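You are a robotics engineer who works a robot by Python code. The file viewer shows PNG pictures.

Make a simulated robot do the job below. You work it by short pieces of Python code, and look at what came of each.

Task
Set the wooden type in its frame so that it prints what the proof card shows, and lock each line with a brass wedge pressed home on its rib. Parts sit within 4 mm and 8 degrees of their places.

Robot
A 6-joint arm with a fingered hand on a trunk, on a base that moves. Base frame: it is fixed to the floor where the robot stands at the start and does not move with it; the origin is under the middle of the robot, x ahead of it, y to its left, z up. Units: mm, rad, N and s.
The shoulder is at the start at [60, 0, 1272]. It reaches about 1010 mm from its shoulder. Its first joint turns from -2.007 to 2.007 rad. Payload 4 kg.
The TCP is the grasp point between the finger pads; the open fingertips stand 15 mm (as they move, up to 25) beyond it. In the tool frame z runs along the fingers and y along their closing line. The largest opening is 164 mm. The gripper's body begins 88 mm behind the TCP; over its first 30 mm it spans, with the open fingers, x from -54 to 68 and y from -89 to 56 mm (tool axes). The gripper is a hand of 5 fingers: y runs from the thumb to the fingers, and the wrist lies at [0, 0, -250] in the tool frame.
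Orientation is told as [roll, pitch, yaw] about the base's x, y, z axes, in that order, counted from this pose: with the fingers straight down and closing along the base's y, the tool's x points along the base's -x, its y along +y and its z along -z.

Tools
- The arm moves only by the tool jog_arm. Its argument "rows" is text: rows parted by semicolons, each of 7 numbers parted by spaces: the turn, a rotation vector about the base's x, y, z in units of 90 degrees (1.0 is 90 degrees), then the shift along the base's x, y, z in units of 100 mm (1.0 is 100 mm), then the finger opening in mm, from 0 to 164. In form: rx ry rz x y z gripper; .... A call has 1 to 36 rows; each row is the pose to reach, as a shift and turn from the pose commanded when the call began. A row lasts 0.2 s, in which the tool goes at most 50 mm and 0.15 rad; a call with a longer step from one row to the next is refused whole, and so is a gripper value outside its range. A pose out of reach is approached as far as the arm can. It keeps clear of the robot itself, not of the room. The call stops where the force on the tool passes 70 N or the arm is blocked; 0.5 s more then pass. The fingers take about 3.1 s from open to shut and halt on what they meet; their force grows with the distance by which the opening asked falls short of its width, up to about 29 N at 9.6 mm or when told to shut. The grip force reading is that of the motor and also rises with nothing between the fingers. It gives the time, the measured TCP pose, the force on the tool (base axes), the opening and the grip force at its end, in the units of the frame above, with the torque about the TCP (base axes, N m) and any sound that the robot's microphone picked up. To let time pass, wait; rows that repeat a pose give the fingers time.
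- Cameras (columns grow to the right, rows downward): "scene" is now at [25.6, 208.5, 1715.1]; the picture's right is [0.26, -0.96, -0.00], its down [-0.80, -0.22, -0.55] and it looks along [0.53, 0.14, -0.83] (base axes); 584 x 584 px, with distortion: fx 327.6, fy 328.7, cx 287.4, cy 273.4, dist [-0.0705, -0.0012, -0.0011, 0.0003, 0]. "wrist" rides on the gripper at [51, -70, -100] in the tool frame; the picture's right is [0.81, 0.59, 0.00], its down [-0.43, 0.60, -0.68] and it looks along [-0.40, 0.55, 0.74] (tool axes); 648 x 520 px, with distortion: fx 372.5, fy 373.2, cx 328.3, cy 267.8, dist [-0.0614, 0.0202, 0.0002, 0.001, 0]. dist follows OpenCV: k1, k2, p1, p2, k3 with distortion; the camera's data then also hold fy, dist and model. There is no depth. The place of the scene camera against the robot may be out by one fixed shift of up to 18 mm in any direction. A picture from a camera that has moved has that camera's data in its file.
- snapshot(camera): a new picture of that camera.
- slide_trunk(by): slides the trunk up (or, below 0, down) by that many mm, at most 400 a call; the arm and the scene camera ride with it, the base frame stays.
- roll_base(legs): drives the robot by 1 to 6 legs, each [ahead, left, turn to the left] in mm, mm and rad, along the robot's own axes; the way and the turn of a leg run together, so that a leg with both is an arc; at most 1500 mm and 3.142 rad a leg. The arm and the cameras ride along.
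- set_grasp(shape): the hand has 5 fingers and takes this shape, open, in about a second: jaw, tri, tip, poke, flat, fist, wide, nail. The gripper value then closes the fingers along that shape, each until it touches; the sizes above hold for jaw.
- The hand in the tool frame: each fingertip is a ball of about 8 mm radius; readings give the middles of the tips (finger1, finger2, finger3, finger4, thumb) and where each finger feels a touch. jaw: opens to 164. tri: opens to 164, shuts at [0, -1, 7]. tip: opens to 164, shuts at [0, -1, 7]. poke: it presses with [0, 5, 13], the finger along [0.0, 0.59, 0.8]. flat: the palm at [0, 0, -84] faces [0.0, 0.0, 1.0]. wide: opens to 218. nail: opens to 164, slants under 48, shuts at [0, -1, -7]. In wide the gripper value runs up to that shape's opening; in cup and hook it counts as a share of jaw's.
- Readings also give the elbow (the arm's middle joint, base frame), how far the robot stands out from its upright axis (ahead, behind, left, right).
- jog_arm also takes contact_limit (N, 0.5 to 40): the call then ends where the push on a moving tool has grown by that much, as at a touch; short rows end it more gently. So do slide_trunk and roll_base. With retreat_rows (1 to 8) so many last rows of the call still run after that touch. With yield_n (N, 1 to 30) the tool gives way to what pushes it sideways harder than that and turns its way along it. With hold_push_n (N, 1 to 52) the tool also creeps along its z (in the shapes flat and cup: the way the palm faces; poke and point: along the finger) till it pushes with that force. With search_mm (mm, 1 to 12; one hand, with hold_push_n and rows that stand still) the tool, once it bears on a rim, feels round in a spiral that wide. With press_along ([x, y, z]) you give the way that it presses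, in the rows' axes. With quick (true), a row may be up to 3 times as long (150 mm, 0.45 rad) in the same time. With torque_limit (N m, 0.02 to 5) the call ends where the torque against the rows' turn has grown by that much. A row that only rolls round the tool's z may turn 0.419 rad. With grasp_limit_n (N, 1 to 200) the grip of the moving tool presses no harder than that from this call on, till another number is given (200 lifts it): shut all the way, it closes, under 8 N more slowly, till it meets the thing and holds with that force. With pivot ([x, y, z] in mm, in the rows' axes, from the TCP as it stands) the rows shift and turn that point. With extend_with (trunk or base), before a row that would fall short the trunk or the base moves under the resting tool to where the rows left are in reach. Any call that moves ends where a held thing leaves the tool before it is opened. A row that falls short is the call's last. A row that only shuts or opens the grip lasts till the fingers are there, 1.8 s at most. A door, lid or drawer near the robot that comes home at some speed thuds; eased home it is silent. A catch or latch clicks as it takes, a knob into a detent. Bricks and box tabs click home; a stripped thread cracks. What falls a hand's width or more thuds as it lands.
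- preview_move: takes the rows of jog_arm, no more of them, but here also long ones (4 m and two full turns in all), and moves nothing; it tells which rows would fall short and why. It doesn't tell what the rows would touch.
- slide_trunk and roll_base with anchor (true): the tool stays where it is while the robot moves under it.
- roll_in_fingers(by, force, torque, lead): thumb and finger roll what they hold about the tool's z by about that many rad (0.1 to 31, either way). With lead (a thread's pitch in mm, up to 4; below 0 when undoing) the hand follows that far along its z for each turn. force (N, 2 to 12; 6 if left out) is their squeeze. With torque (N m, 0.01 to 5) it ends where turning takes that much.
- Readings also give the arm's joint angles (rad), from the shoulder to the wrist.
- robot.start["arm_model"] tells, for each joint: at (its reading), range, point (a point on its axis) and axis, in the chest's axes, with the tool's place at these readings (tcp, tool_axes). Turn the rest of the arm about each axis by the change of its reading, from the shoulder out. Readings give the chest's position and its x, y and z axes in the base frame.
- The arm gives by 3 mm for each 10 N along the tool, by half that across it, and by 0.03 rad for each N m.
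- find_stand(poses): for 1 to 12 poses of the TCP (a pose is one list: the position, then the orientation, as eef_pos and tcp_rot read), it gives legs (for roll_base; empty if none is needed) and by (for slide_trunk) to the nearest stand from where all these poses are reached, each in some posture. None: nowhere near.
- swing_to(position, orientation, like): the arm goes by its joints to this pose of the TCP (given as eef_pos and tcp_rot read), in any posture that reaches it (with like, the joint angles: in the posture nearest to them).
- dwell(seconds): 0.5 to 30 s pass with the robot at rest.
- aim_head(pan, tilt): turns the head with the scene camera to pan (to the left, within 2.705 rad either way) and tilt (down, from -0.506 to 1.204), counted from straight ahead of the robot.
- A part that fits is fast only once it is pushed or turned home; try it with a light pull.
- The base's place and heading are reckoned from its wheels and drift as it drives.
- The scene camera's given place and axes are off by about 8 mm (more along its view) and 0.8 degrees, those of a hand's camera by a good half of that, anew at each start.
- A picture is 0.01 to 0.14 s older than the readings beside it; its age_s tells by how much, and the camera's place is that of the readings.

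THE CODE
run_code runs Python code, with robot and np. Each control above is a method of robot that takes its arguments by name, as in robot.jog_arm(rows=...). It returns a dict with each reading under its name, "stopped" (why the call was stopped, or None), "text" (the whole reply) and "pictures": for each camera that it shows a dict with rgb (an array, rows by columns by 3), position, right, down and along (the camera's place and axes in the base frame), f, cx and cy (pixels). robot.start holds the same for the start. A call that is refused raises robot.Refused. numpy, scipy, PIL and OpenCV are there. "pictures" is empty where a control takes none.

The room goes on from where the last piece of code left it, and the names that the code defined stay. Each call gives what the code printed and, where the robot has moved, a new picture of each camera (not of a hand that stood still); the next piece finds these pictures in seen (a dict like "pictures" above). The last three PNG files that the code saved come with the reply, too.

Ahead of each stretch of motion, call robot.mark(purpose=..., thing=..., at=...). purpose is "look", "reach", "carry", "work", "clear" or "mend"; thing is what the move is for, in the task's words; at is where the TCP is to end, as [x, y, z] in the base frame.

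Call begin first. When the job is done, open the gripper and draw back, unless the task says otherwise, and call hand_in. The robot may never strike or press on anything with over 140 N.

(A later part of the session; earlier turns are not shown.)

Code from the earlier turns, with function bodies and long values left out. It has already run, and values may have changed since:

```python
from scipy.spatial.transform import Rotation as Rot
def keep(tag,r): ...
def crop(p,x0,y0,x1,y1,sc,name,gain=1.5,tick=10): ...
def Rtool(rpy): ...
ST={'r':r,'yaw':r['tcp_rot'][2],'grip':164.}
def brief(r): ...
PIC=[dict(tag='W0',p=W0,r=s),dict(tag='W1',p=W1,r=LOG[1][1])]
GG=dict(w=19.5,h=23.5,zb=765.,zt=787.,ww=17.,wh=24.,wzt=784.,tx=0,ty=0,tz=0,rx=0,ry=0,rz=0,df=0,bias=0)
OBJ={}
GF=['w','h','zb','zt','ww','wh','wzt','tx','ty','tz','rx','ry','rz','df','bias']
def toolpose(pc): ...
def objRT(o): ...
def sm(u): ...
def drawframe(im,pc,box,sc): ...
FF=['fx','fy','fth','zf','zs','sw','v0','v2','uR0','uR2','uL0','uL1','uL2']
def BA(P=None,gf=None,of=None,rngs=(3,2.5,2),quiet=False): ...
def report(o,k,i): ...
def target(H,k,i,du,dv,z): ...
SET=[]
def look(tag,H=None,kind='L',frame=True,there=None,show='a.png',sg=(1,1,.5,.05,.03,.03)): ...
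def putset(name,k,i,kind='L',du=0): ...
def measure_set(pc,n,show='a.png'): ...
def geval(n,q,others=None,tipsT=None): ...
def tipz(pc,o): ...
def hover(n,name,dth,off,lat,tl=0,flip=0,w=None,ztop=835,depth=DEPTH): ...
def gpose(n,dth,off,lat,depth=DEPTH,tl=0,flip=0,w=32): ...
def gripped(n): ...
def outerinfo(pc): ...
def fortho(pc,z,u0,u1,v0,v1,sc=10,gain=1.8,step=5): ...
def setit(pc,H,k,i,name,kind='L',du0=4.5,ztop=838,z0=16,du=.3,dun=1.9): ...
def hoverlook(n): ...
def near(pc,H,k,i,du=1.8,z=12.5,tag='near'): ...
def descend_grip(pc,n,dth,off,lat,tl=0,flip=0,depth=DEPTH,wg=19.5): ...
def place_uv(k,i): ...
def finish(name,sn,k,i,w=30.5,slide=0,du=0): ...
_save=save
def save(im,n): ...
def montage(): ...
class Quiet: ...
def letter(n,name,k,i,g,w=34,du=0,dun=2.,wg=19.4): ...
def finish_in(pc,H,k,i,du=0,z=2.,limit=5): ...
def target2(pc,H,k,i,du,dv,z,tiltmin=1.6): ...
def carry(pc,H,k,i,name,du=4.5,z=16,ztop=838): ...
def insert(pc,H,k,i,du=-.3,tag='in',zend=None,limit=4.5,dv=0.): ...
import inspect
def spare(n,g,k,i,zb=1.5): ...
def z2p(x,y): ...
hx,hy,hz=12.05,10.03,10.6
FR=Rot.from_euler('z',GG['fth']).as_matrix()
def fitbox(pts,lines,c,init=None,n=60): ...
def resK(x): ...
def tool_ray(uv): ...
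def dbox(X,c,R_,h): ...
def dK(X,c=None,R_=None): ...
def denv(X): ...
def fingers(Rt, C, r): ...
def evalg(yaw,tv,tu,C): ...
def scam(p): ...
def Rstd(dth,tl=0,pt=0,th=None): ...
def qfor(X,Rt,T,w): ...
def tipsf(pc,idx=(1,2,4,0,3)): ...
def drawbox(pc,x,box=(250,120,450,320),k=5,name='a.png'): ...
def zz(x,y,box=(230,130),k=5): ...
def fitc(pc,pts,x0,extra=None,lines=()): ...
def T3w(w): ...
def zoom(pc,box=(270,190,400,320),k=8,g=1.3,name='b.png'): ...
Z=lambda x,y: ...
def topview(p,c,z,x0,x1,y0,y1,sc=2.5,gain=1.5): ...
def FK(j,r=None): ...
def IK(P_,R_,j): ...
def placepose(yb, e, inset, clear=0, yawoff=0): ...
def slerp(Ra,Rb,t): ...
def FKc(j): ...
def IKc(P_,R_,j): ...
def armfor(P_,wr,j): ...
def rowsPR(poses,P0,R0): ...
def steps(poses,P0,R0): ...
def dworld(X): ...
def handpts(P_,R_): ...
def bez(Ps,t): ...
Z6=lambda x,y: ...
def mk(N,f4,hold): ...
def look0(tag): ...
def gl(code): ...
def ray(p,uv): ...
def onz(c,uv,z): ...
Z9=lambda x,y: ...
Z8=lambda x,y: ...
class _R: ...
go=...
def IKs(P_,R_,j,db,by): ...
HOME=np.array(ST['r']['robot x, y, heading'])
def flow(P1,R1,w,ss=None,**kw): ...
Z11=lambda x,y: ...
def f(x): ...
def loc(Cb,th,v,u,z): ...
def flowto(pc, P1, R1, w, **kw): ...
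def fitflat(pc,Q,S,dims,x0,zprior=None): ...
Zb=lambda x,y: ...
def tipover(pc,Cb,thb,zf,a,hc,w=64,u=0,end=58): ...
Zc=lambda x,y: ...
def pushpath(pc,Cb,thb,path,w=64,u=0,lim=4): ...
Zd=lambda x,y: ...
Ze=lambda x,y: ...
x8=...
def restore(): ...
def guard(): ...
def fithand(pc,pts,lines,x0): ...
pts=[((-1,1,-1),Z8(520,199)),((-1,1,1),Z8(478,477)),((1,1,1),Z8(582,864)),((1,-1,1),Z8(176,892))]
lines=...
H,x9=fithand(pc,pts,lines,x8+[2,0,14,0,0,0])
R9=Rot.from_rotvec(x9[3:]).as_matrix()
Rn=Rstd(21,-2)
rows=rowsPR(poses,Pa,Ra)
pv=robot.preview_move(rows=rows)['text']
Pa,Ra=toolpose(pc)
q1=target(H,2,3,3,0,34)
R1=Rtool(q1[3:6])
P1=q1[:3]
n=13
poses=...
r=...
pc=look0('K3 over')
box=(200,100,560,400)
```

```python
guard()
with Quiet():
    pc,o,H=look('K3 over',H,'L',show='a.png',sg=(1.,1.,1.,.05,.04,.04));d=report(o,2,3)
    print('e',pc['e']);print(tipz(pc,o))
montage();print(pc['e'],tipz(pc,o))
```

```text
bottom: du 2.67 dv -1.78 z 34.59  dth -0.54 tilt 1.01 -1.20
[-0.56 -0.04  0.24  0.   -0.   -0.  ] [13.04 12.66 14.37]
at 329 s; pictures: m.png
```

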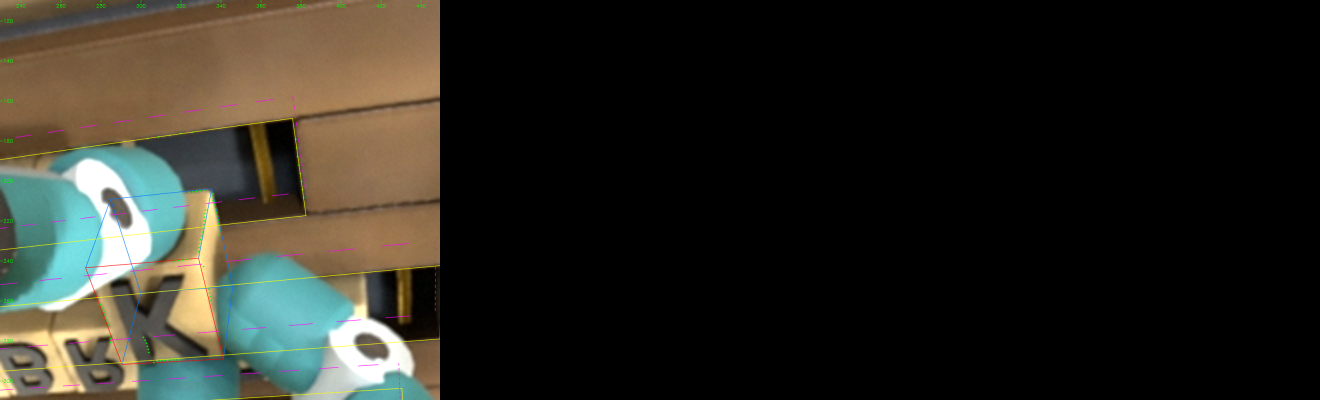

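```python
with Quiet():
    q0,q1=target2(pc,H,2,3,2.4,0.2,12.8,99);m_=q1.copy();m_[2]+=12;m2=q1.copy();m2[2]+=4
    r=go([m_,m2,q1,q1],q0,'K3 near',contact_limit=3)
    pc,o,H=look('K3 near',H,'L',show='b.png',sg=(1,1,.5,.05,.03,.03));d=report(o,2,3)
montage();print(tipz(pc,o));zoom(pc,(260,160,400,300),7,1.6,'a.png')
P_,R_=toolpose(pc);p,r_=objRT(o);print('tips (v,u,z)',((P_+np.array(pc['r']['fingertips'])@R_.T-p)@r_)[[1,2,4]].ravel())
```

```text
t 330.4 pos [547.7, 447.8, 802.6] rot [-0.038, -0.095, -1.091] F [-0.1, -1.0, 0.0] w 22.4 gf 17.9 stop None
    touch: [-, [0.8, 7.9, 3.9], [-10.3, 10.1, 6.3], -, [-1.6, -12.1, 4.9]]
bottom: du 2.74 dv -1.57 z 14.19  dth 0.50 tilt -0.01 -0.56
[12.98 12.99 13.83]
tips (v,u,z) [  4.45  15.35  12.98  15.05   1.06  12.99 -17.08  -0.7   13.83]
at 330 s; pictures: scene, wrist, m.png, a.png
```

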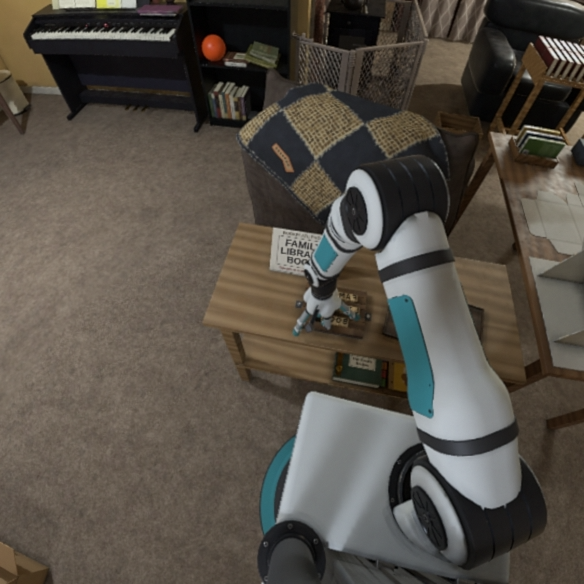

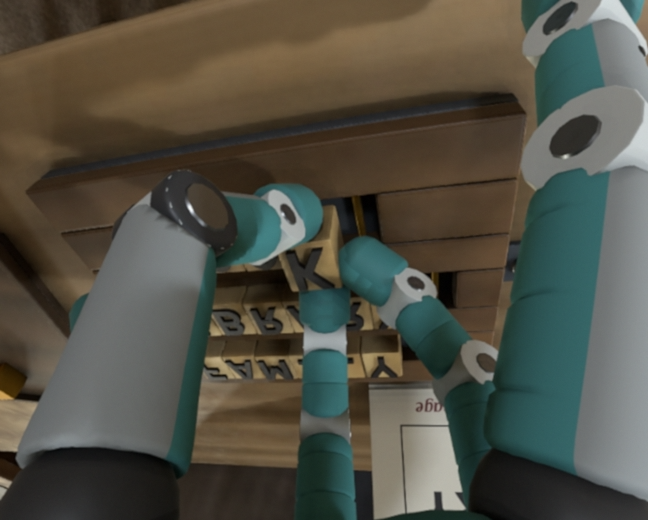

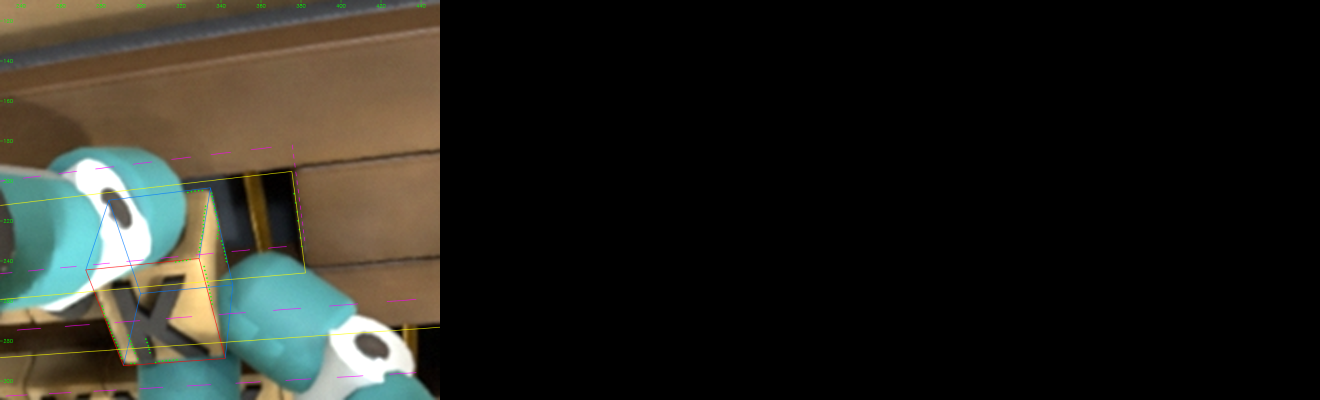

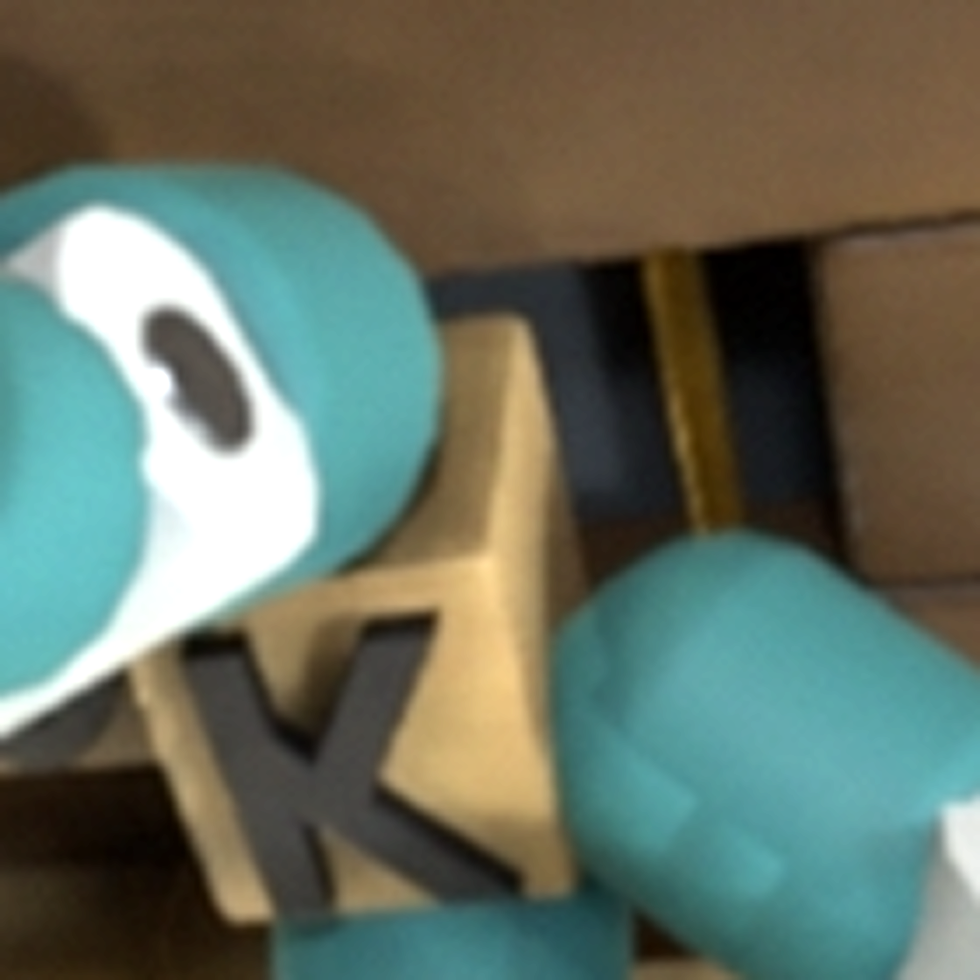

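```python
with Quiet():
    q0,q1=target2(pc,H,2,3,1.5,0.1,11.6,99);m_=q0+(q1-q0)*.7;m_[2]=q0[2]+(q1[2]-q0[2])*.4
    r=go([m_,q1,q1],q0,'K3 near2',contact_limit=3)
    pc,o,H=look('K3 near2',H,'L',show='b.png',sg=(1,1,.3,.05,.03,.03));d=report(o,2,3)
    if not r['stopped'] and abs(d[1]-.2)<.9 and d[0]>-.3:
        r=insert(pc,H,2,3,du=-.9,dv=.2,zend=5.0)
        pc,o,H=look('K3 in',H,'L',show='c.png',sg=(.7,.7,.3,.03,.02,.02));d=report(o,2,3);outerinfo(pc)
montage();print(tipsf(pc))
```

```text
t 331.5 pos [549.6, 446.9, 800.2] rot [-0.038, -0.095, -1.091] F [0.4, 0.2, -0.1] w 22.6 gf 18.0 stop None
    touch: [-, [1.2, 7.9, 4.2], [-10.1, 10.4, 5.6], -, [-1.6, -12.4, 4.7]]
bottom: du 0.84 dv 0.17 z 11.68  dth -0.04 tilt 0.11 -0.87
t 332.6 pos [548.9, 445.7, 793.9] rot [-0.039, -0.096, -1.092] F [-1.0, -0.3, -0.1] w 21.9 gf 17.9 stop None
    touch: [-, [0.7, 7.7, 4.2], [-9.7, 9.2, 5.5], -, [-2.5, -13.1, 5.7]]
bottom: du -0.21 dv -1.16 z 4.98  dth 0.49 tilt 0.28 -0.74
outer tips (u,v,z over floor) [ 176.44 -111.28   10.84   10.2   -36.72   30.16]
[[ 117.17  -40.9    17.85]
 [ 103.13  -30.92   18.53]
 [ 100.58  -63.59   18.14]
 [ 176.44 -111.28   10.84]
 [  10.2   -36.72   30.16]]
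at 333 s; pictures: scene, wrist, m.png
```

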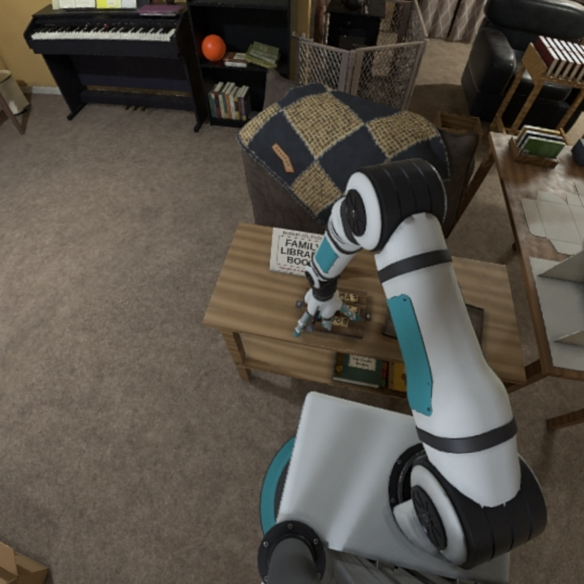

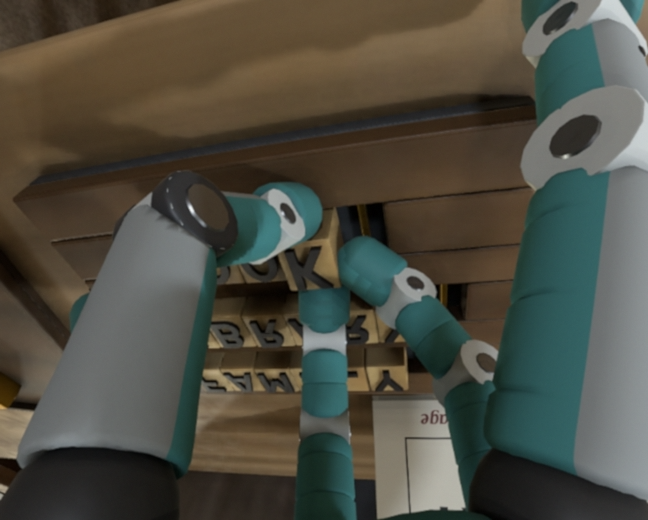

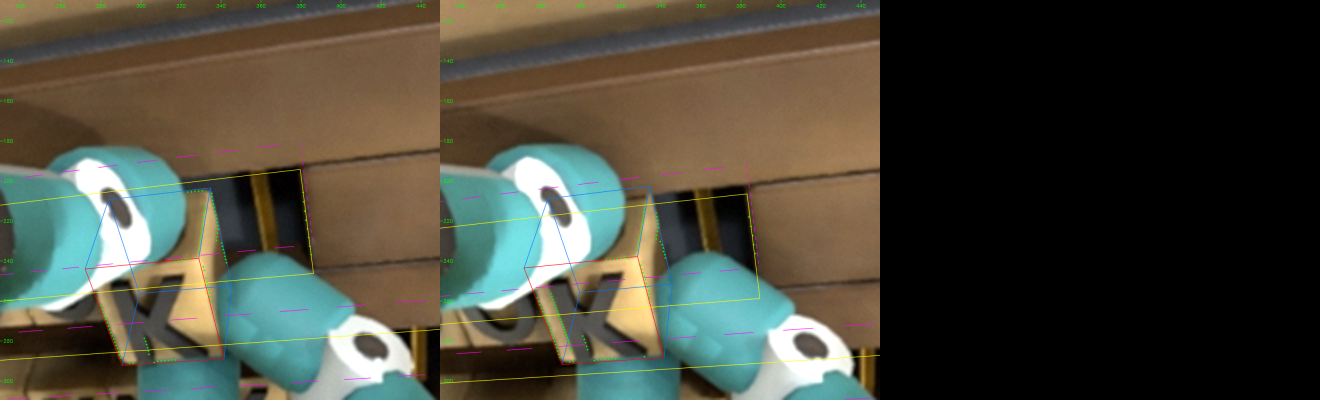

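```python
def frow(du,dv,dz,w): d=FR@[dv,du,dz];return '0 0 0 %.5f %.5f %.5f %.1f'%(*(d/100),w)
def letgo(name,w=34,back=1.5):
    p=ST['r']['eef_pos'];robot.mark(purpose='clear',thing=name,at=[round(p[0]),round(p[1]),round(p[2]+26)])
    r=robot.jog_arm(rows='; '.join([frow(0,0,0,w-5),frow(0,-back*.7,1,w),frow(0,-back,2,w)]));ST['r']=r;ST['grip']=w;keep('open',r);brief(r);print(r['fingertips']);return r
def rise(up=26):
    w=ST['grip'];r=robot.jog_arm(rows='; '.join(frow(0,0,z,w) for z in (3,11,up-4,up-2)));ST['r']=r;keep('up',r);brief(r);return r
with Quiet():
    r=robot.jog_arm(rows=frow(-.9,0,-.6,16.6),contact_limit=3);ST['r']=r;brief(r)
    r=letgo('type K')
print(r['fingertips'])
pc=look0('K3 open');zoom(pc,(240,160,400,300),6,1.6,'a.png')
```

```text
t 333.5 pos [548.9, 445.5, 793.5] rot [-0.036, -0.097, -1.094] F [-2.1, 0.9, 2.0] w 22.7 gf 18.1 stop stopped in row 1: the force on the tool changed by as much as was asked; the commanded pose now lies on the row's line, as far a
    touch: [-, [0.7, 7.7, 4.1], [-9.0, 10.7, 5.3], -, [-1.5, -12.8, 4.8]]
    stopped in row 1: the force on the tool changed by as much as was asked; the commanded pose now lies on the row's line, as far along as the tool got
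t 335.2 pos [548.4, 444.1, 795.3] rot [-0.036, -0.097, -1.094] F [-0.9, -0.9, 1.3] w 33.7 gf 0.0 stop None
    touch: [-, -, [-20.3, 30.2, 4.7], -, -]
[[92.9, -29.3, 3.4], [9.3, 15.9, 4.5], [-15.4, 18.7, 4.5], [-99.7, -31.7, 0.2], [-0.6, -21.7, 5.8]]
at 335 s; pictures: scene, wrist, a.png
```

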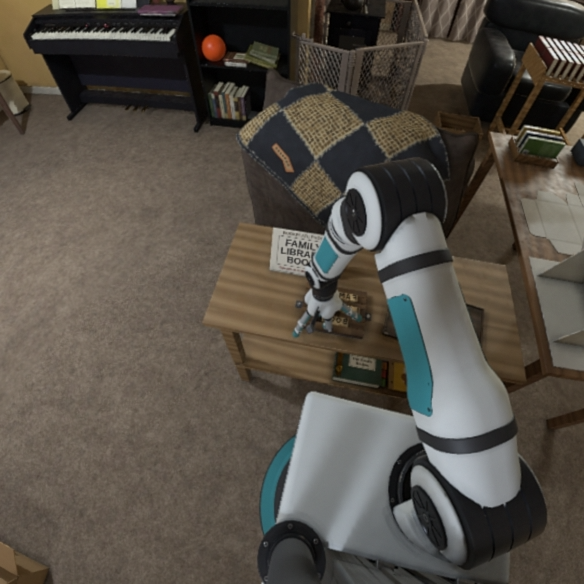

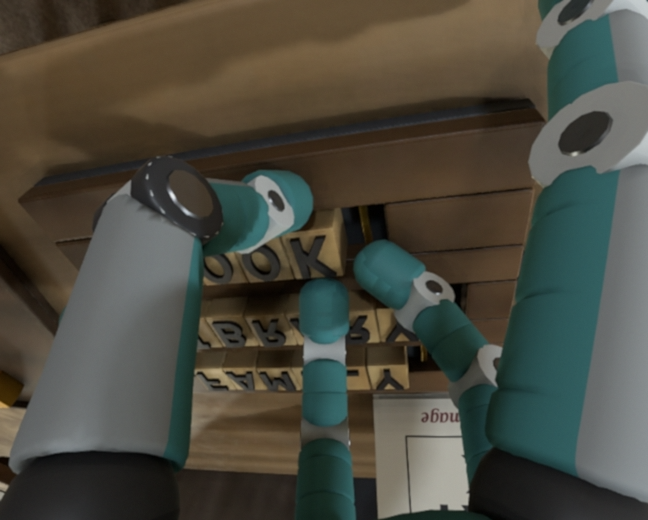

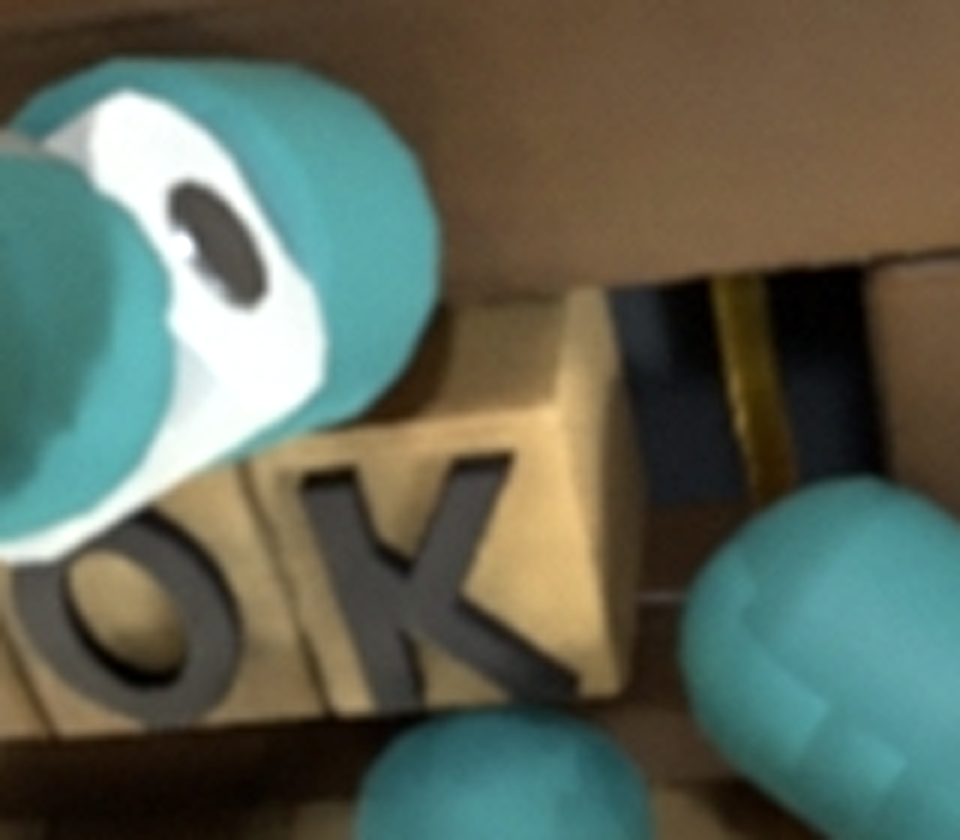

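```python
with Quiet():
    r=rise(27)
    putset('sK',2,3,du=-.9);pc,obs=look('sK up');measure_set(pc,'sK',show=None)
_save(np.vstack([fortho(pc,21,-5,170,-62,62,sc=7,gain=1.5)]),'a.png');print(pc['e'])
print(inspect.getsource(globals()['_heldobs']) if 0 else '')
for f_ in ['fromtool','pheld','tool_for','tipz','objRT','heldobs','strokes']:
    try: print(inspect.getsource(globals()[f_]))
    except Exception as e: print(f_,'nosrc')
```

```text
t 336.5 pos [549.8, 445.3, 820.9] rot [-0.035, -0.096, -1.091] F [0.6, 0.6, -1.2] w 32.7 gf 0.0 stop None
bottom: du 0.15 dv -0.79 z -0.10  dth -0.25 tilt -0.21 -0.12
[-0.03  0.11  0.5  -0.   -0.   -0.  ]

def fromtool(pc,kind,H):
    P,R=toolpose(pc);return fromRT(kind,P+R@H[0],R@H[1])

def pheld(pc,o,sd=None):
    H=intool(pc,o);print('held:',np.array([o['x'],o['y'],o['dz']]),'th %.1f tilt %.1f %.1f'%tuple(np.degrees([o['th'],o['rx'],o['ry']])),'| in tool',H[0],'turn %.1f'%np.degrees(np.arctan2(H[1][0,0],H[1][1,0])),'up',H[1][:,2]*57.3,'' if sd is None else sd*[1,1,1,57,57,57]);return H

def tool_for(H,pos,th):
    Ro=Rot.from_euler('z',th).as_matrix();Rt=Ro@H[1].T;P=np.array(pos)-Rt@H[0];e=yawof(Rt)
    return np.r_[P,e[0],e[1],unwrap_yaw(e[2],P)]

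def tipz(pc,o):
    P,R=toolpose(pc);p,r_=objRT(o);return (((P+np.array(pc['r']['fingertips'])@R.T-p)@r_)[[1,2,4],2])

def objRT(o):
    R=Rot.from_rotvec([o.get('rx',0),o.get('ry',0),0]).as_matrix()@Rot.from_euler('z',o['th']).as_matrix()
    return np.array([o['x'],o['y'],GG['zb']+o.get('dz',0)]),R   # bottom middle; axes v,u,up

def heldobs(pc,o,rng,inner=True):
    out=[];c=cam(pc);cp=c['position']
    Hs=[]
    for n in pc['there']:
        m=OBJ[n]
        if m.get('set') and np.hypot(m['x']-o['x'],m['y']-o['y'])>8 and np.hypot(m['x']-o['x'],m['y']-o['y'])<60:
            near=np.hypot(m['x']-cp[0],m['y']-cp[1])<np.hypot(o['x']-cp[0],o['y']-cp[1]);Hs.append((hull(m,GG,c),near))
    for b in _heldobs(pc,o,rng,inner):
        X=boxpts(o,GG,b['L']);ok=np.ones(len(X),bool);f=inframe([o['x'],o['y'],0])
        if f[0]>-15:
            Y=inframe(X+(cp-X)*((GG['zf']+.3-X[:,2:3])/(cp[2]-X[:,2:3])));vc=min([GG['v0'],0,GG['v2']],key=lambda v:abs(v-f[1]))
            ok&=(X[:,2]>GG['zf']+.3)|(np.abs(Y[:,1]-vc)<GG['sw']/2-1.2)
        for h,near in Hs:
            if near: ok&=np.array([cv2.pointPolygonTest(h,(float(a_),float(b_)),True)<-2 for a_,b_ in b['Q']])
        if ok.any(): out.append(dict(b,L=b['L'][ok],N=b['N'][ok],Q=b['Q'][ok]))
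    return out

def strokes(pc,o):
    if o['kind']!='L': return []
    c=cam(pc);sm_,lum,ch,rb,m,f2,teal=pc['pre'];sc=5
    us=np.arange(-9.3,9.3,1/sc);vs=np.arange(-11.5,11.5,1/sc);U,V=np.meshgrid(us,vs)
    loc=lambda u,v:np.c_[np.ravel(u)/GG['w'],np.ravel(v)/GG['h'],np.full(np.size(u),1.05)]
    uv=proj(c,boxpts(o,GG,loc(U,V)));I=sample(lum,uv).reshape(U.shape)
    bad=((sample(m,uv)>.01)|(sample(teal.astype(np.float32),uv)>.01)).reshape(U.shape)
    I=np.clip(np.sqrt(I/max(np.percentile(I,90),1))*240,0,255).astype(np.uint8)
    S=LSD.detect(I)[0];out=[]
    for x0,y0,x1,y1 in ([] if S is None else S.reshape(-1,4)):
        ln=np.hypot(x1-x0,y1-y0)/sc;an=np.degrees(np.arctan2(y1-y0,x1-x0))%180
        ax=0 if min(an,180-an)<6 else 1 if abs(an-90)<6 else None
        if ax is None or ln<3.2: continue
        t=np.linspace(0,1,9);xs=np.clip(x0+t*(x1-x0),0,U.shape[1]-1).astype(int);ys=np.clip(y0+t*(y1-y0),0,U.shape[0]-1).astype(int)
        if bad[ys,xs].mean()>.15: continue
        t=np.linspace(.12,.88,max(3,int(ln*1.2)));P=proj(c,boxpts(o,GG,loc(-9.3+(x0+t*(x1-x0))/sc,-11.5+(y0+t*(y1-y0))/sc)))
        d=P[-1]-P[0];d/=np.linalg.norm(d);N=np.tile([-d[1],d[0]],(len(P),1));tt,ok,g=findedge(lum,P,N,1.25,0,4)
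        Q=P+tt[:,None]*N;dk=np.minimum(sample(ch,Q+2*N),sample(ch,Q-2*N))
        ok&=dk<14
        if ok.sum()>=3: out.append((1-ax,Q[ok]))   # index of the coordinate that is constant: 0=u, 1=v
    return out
at 336 s; pictures: scene, wrist, a.png
```

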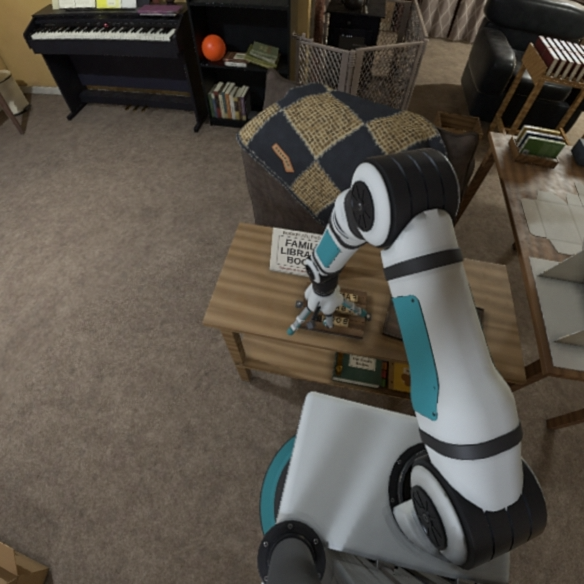

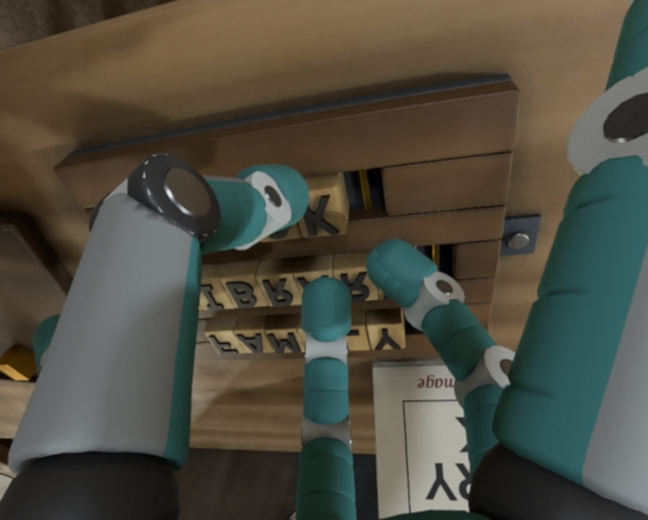

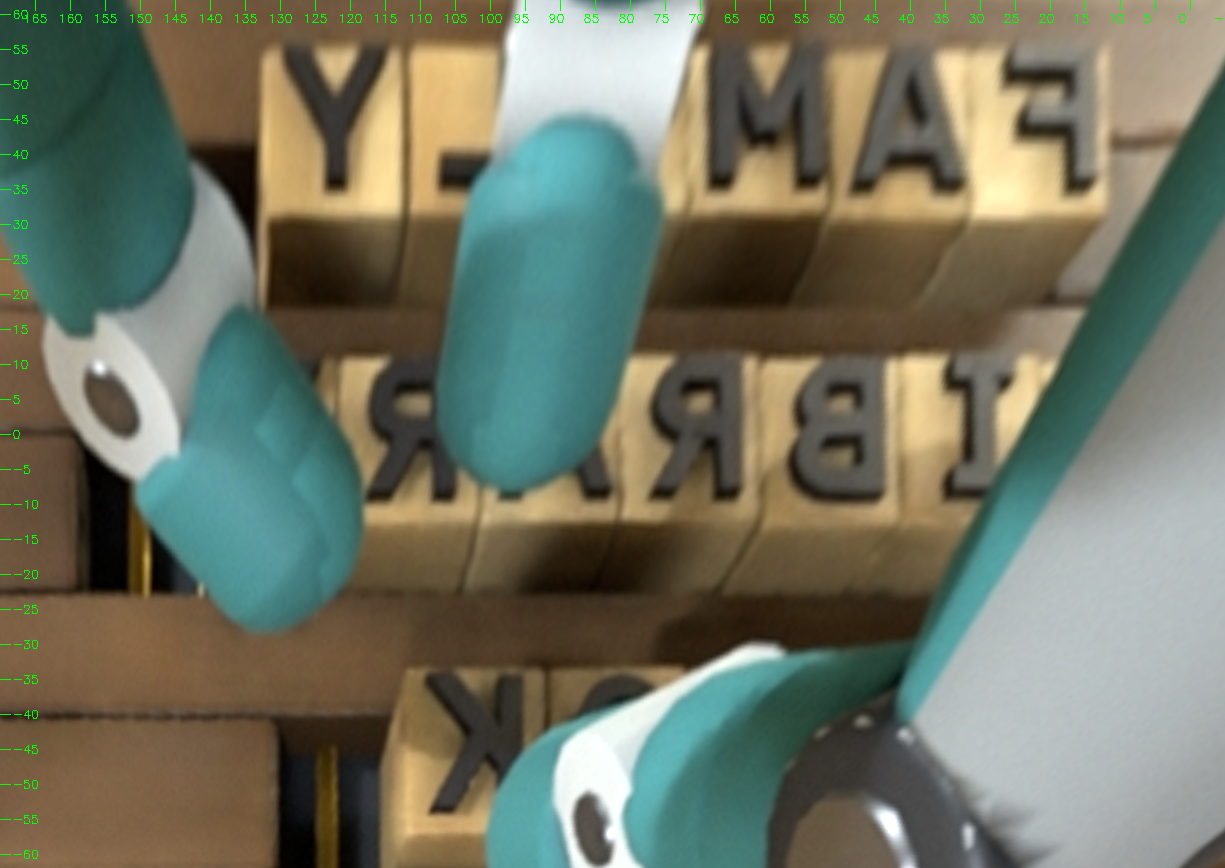

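```python
print(GF,FF)
Ps=[p_ for p_ in PIC if p_['tag'] in('K3 over','K3 near','K3 near2','K3 in','sK up') and 'obs' in p_];print(len(Ps))
G0=dict(GG);th0=[p_['there'] for p_ in Ps]
for p_ in Ps: p_['there_']=p_['there'];p_['e']=p_['e0'].copy()
for p_ in Ps:
    print(p_['tag'],{b['obj']:len(b['Q']) for b in p_['obs']} if p_['tag']=='sK up' else '')
def shiftworld(dx,dy,dth,c0):
    c_,s_=np.cos(dth),np.sin(dth)
    def T(x,y): return c0[0]+dx+c_*(x-c0[0])-s_*(y-c0[1]),c0[1]+dy+s_*(x-c0[0])+c_*(y-c0[1])
    GG['fx'],GG['fy']=T(GG['fx'],GG['fy']);GG['fth']+=dth
    for o_ in OBJ.values(): o_['x'],o_['y']=T(o_['x'],o_['y']);o_['th']+=dth
for it in range(3):
    es=[]
    for p_ in Ps:
        p_['e']=p_['e0'].copy();sg_=p_['sg'];p_['sg']=[3,3,.7,.0015,.0015,.006]
        BA([p_],[],[],rngs=(5,3,2),quiet=True);es.append(p_['e']-p_['e0']);p_['sg']=sg_
    es=np.array(es);print(es*[1,1,1,1000,1000,1000]);m_=np.median(es,0)
    shiftworld(-m_[0],-m_[1],-m_[5],(550,445))
print({k_:round(GG[k_]-G0[k_],4) for k_ in('fx','fy','fth')})
FR=Rot.from_euler('z',GG['fth']).as_matrix()
pc,obs=look('sK up');print(pc['e'])
_save(np.hstack([fortho(pc,21,85,170,-62,62,sc=7,gain=1.5),fortho(pc,9.65,85,170,-62,62,sc=7,gain=1.8)]),'a.png')
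for n_,dt in (('W1',0),('W2',0),('W3',-np.pi)):
    OBJ[n_]['th']+=dt
    print(n_,geval(n_,gpose(n_,20,0,3.3,5.2,(-4.5,2),0,35)),gpose(n_,20,0,3.3,5.2,(-4.5,2),0,35))
```

```text
['w', 'h', 'zb', 'zt', 'ww', 'wh', 'wzt', 'tx', 'ty', 'tz', 'rx', 'ry', 'rz', 'df', 'bias', 'rho'] ['fx', 'fy', 'fth', 'zf', 'zs', 'sw', 'v0', 'v2', 'uR0', 'uR2', 'uL0', 'uL1', 'uL2']
6
sK up {'W1': 9, 'frame': 7}
K3 over 
K3 near 
K3 near2 
K3 in 
sK up {'W1': 10, 'frame': 8}
[[ 0.12  0.15  0.47 -0.45 -0.22 -0.45]
 [ 0.56 -0.59  0.21 -0.06 -0.06 -3.82]
 [-0.02 -0.14  0.83 -1.15 -0.61 -2.94]
 [-0.05  0.28  0.58 -0.8  -0.42 -2.03]
 [ 0.02 -0.43  0.   -0.   -0.   -0.22]
 [ 0.14  0.45  0.55 -0.66 -0.3  -1.62]]
[[ 0.1   0.21  0.42 -0.41 -0.2  -0.47]
 [ 0.48 -0.6   0.2  -0.09 -0.07 -2.15]
 [ 0.31 -0.13  0.8  -1.11 -0.59 -2.26]
 [ 0.54  0.31  0.56 -0.77 -0.41 -1.03]
 [ 0.02 -0.42  0.   -0.   -0.   -0.21]
 [ 0.13  0.46  0.5  -0.6  -0.27 -1.48]]
[[ 0.1   0.24  0.4  -0.39 -0.19 -0.43]
 [ 0.27 -0.64  0.19 -0.12 -0.07 -1.03]
 [ 0.43 -0.16  0.78 -1.08 -0.58 -1.9 ]
 [ 0.64  0.28  0.54 -0.74 -0.39 -0.72]
 [ 0.02 -0.42  0.   -0.   -0.   -0.29]
 [ 0.12  0.42  0.47 -0.55 -0.25 -1.33]]
{'fx': np.float64(-0.0697), 'fy': np.float64(0.1195), 'fth': np.float64(0.004)}
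e [-0.03  0.06  0.41] [-0.65 -0.34 -0.1 ] tool [549.8  445.91 821.33] [  -37.26   -94.91 -1091.4 ] sd [0.6 0.2 0.4]
[-0.03  0.06  0.41 -0.   -0.   -0.  ]
W1 (array([7.99, 3.93, 3.37]), {}, {}, 780.1, 792.6) [695.35 148.59 789.92  -0.06  -0.06  -1.13  35.  ]
W2 (array([7.99, 3.93, 3.37]), {}, {}, 780.1, 792.6) [694.29  25.26 789.92  -0.06  -0.06   0.2   35.  ]
W3 (array([7.99, 3.93, 3.37]), {}, {}, 780.1, 792.6) [622.73  26.23 789.92  -0.06  -0.06  -2.74  35.  ]
at 336 s; pictures: a.png
```

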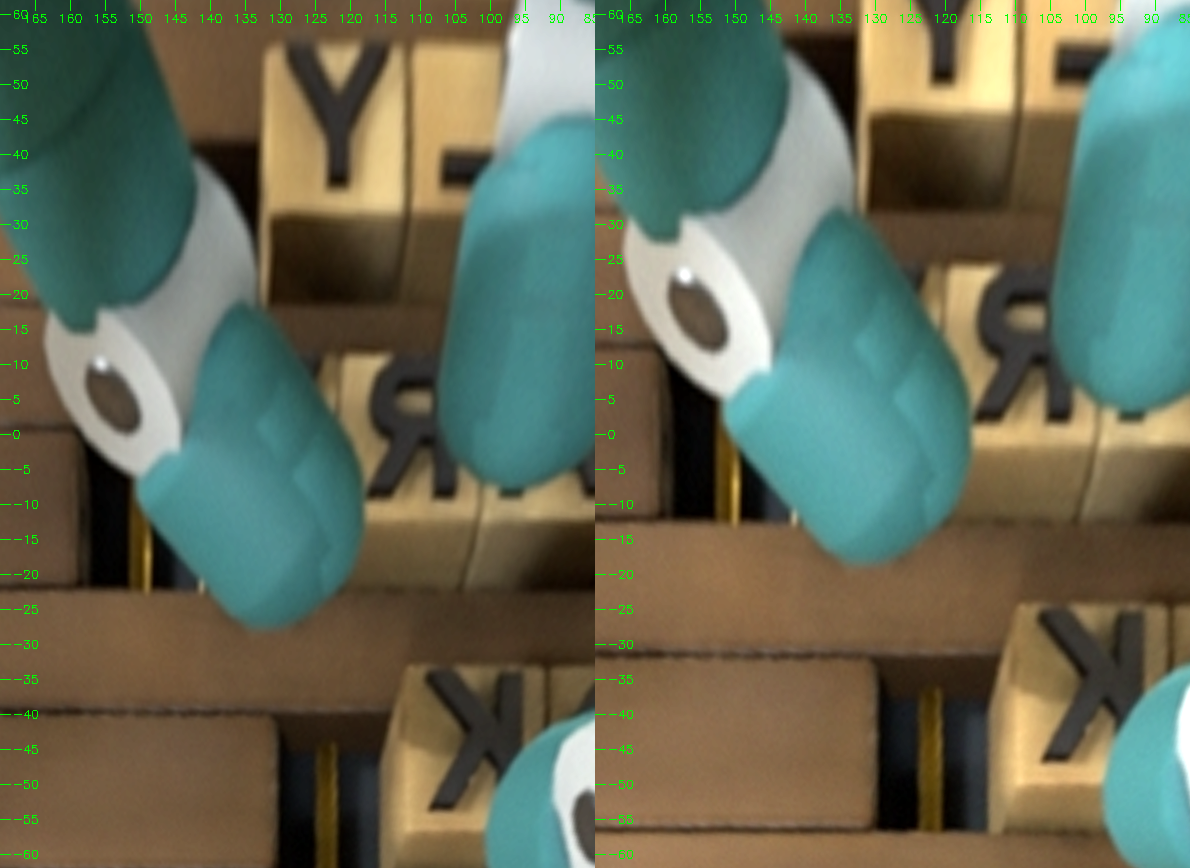

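```python
gW=dict(dth=20,off=0,lat=3.3,tl=(-4.5,2),depth=5.0,flip=0)
with Quiet():
    pc,ok=hover('W1','brass wedge',**gW,w=35)
print(ok,OBJ['W1']);montage();zoom(pc,(280,155,380,265),9,1.8,'a.png')
```

```text
t 338.9 pos [692.6, 146.9, 809.9] rot [-0.062, -0.063, -1.132] F [0.0, 0.8, -0.3] w 34.2 gf 0.1 stop None
residuals {'W1': 0.09}
own fit shift 0.19 -0.29 -2.2 96
True {'kind': 'W', 'x': np.float64(695.6264832303788), 'y': np.float64(144.61219510958475), 'th': np.float64(0.0724635519752957)}
at 339 s; pictures: scene, wrist, m.png, a.png
```

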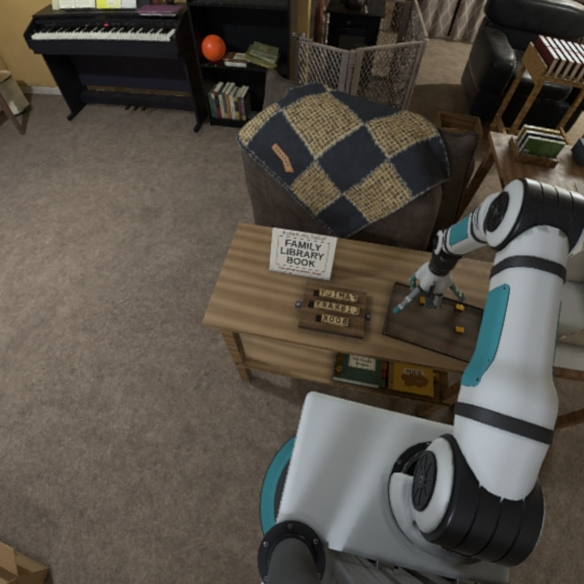

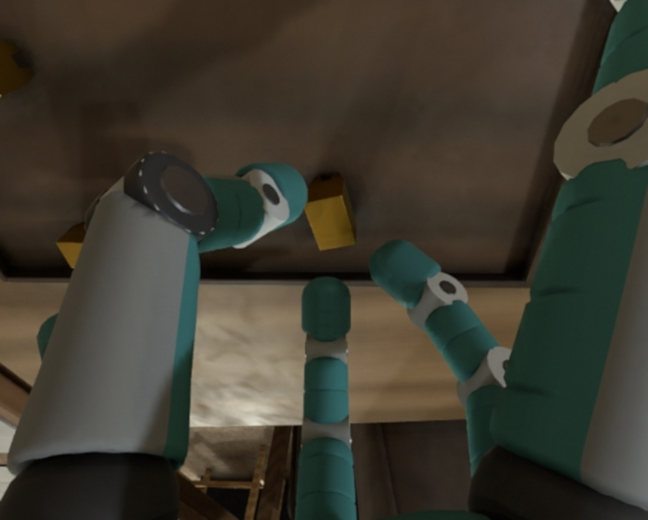

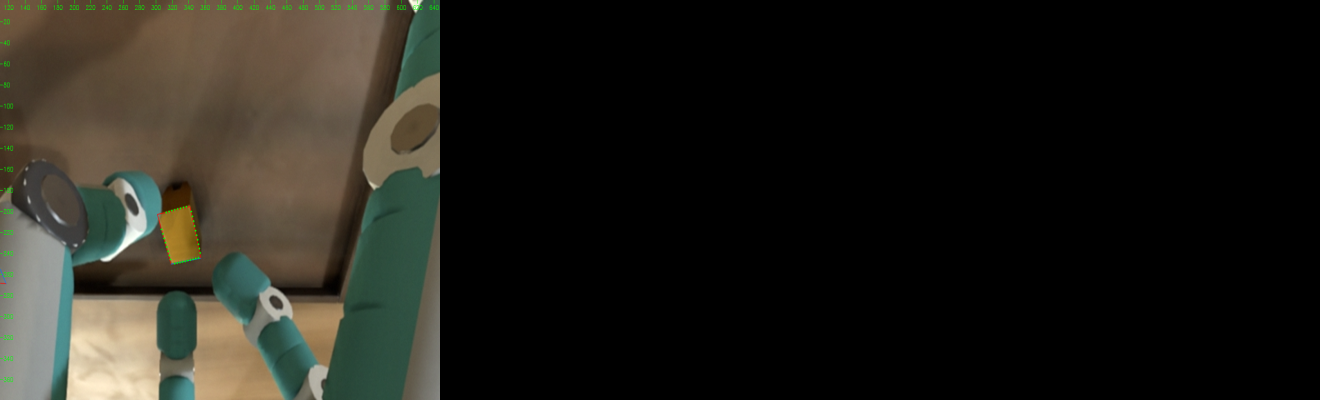

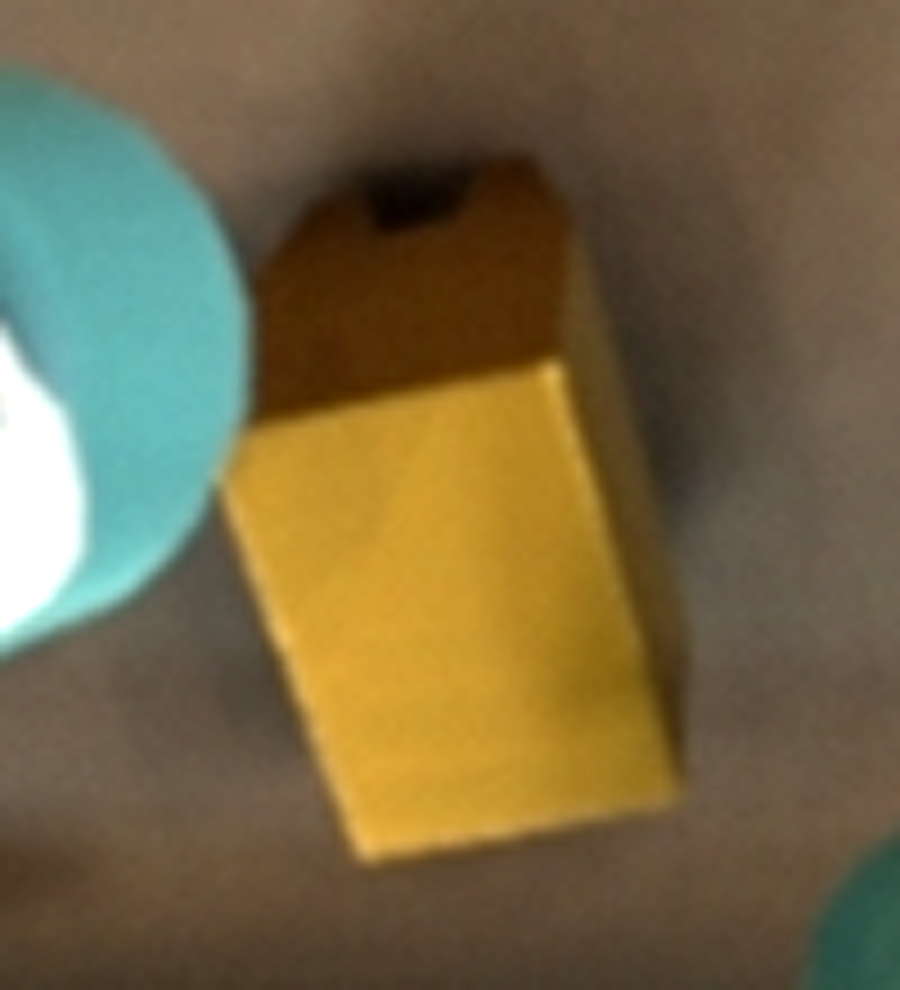

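```python
with Quiet():
    r=descend_grip(pc,'W1',wg=17.0,**gW)
    if not r['stopped']: pc,o,H=gripped('W1')
montage();print(r['fingertips'],H[0],tipsf(pc)[:,2]+GG['zs']-GG['zb']);zoom(pc,(270,180,380,300),8,1.8,'a.png')
```

```text
with real tips (array([8.79, 4.4 , 4.19]), {}, {}, 780.3, 792.8)
t 340.2 pos [696.3, 148.3, 788.5] rot [-0.064, -0.064, -1.15] F [0.8, 1.0, 0.0] w 34.2 gf 0.0 stop None
t 341.5 pos [696.1, 148.4, 788.4] rot [-0.062, -0.063, -1.148] F [-0.5, 0.6, 0.0] w 24.0 gf 13.2 stop None
    touch: [-, [4.2, 10.6, 4.0], [-9.4, 11.2, 5.9], -, [-2.1, -10.8, 5.2]]
tips (v,u,z) [  4.56  14.89  14.96  15.98  -2.35  13.98 -17.45  -4.43  16.28] moved 3.8 1.3 -3.3
[[102.7, -34.2, -2.4], [9.1, 12.3, 4.7], [-11.2, 16.0, 6.3], [-102.1, -32.2, -1.2], [0.1, -15.6, 5.2]] [-2.14  3.01 20.62] [14.58 14.05 16.42 18.59 30.4 ]
at 342 s; pictures: scene, wrist, m.png, a.png
```

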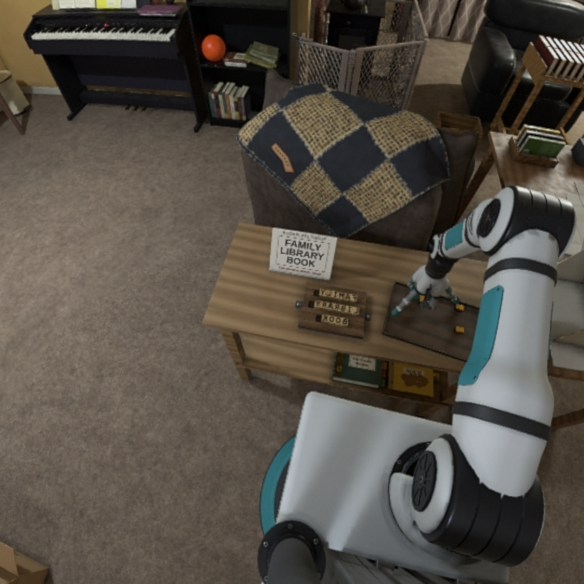

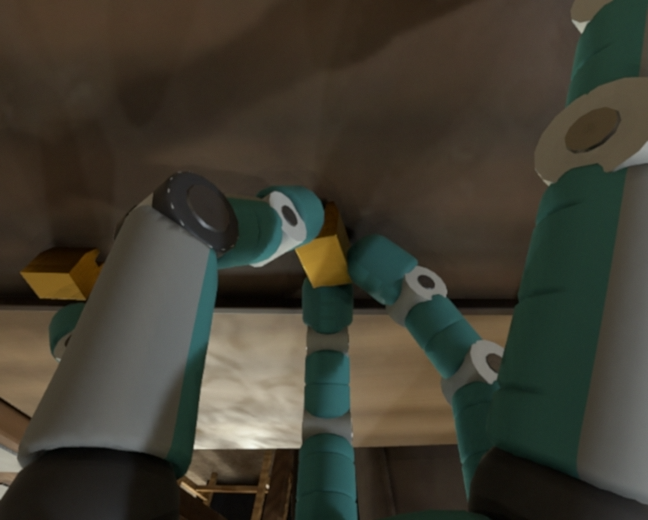

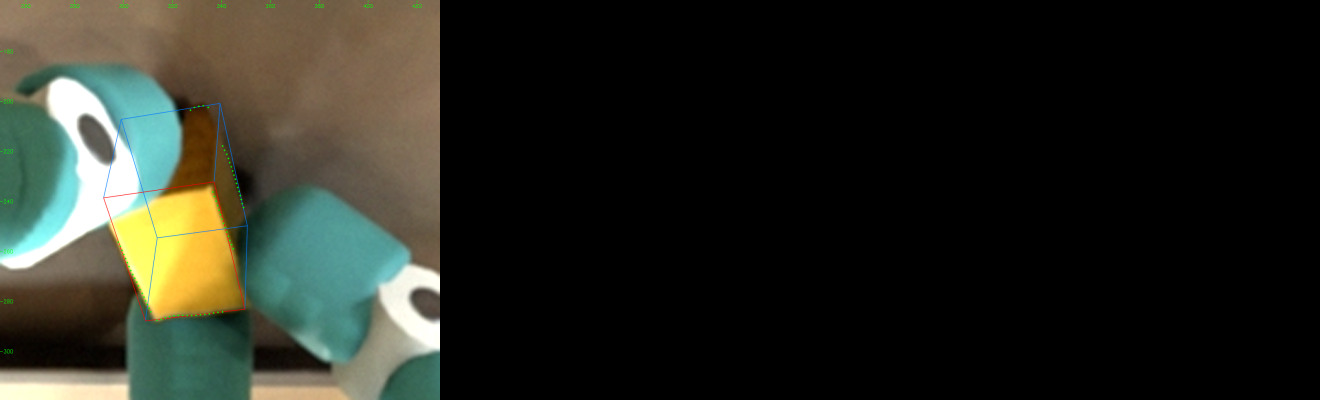

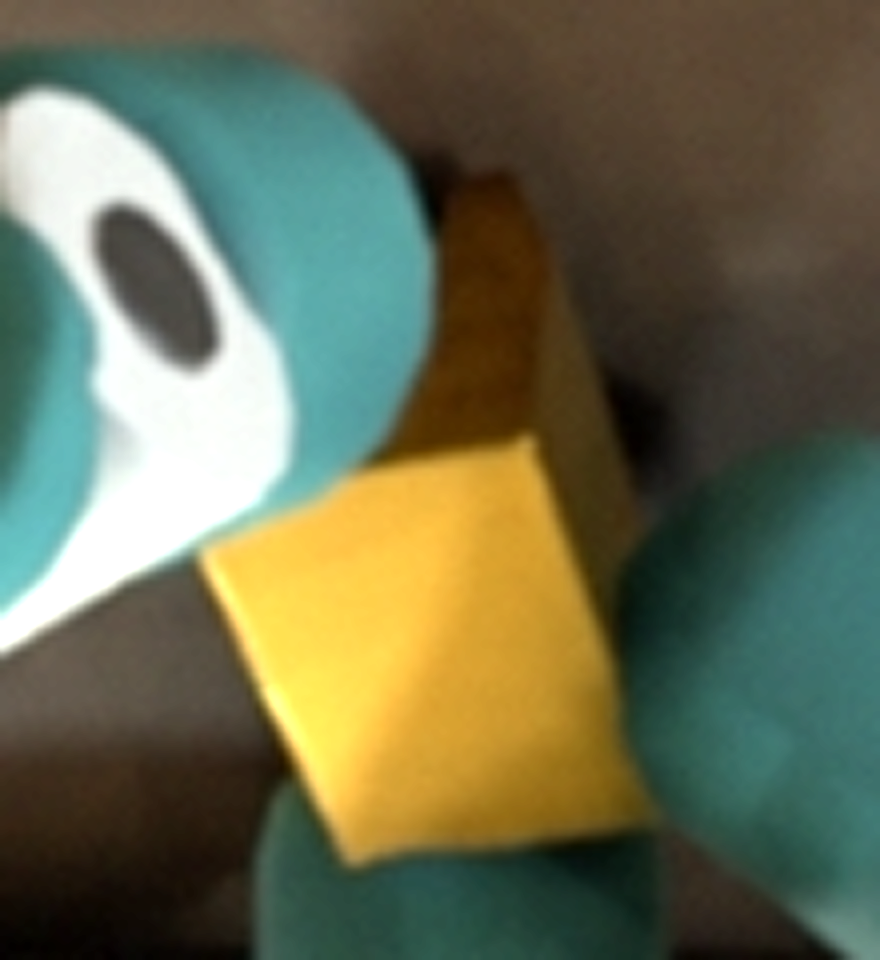

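```python
with Quiet():
    r=carry(pc,H,0,6,'brass wedge',du=3.5,ztop=838,z=17)
    if not r['stopped']:
        pc,o,H=look('W1 over',H,'W',show='a.png',sg=(1.3,1.3,.4,.07,.04,.04));d=report(o,0,6)
montage();zoom(pc,(260,160,400,300),7,1.8,'a.png');print(tipsf(pc),{b['obj']:len(b['Q']) for b in pc['obs']})
```

```text
t 344.5 pos [635.4, 489.2, 807.9] rot [-0.057, -0.041, -1.074] F [-0.5, -0.3, -1.5] w 23.5 gf 18.0 stop None
    touch: [-, [3.3, 9.7, 4.5], [-10.6, 10.3, 6.2], -, [-2.2, -11.2, 5.2]]
bottom: du 3.65 dv 0.77 z 15.84  dth 0.53 tilt -4.05 2.83
[[160.    50.23  31.77]
 [143.1   61.21  30.3 ]
 [140.7   27.47  32.42]
 [220.12 -27.09  31.54]
 [ 44.1   55.78  41.55]] {'frame': 8}
at 345 s; pictures: scene, wrist, m.png, a.png
```

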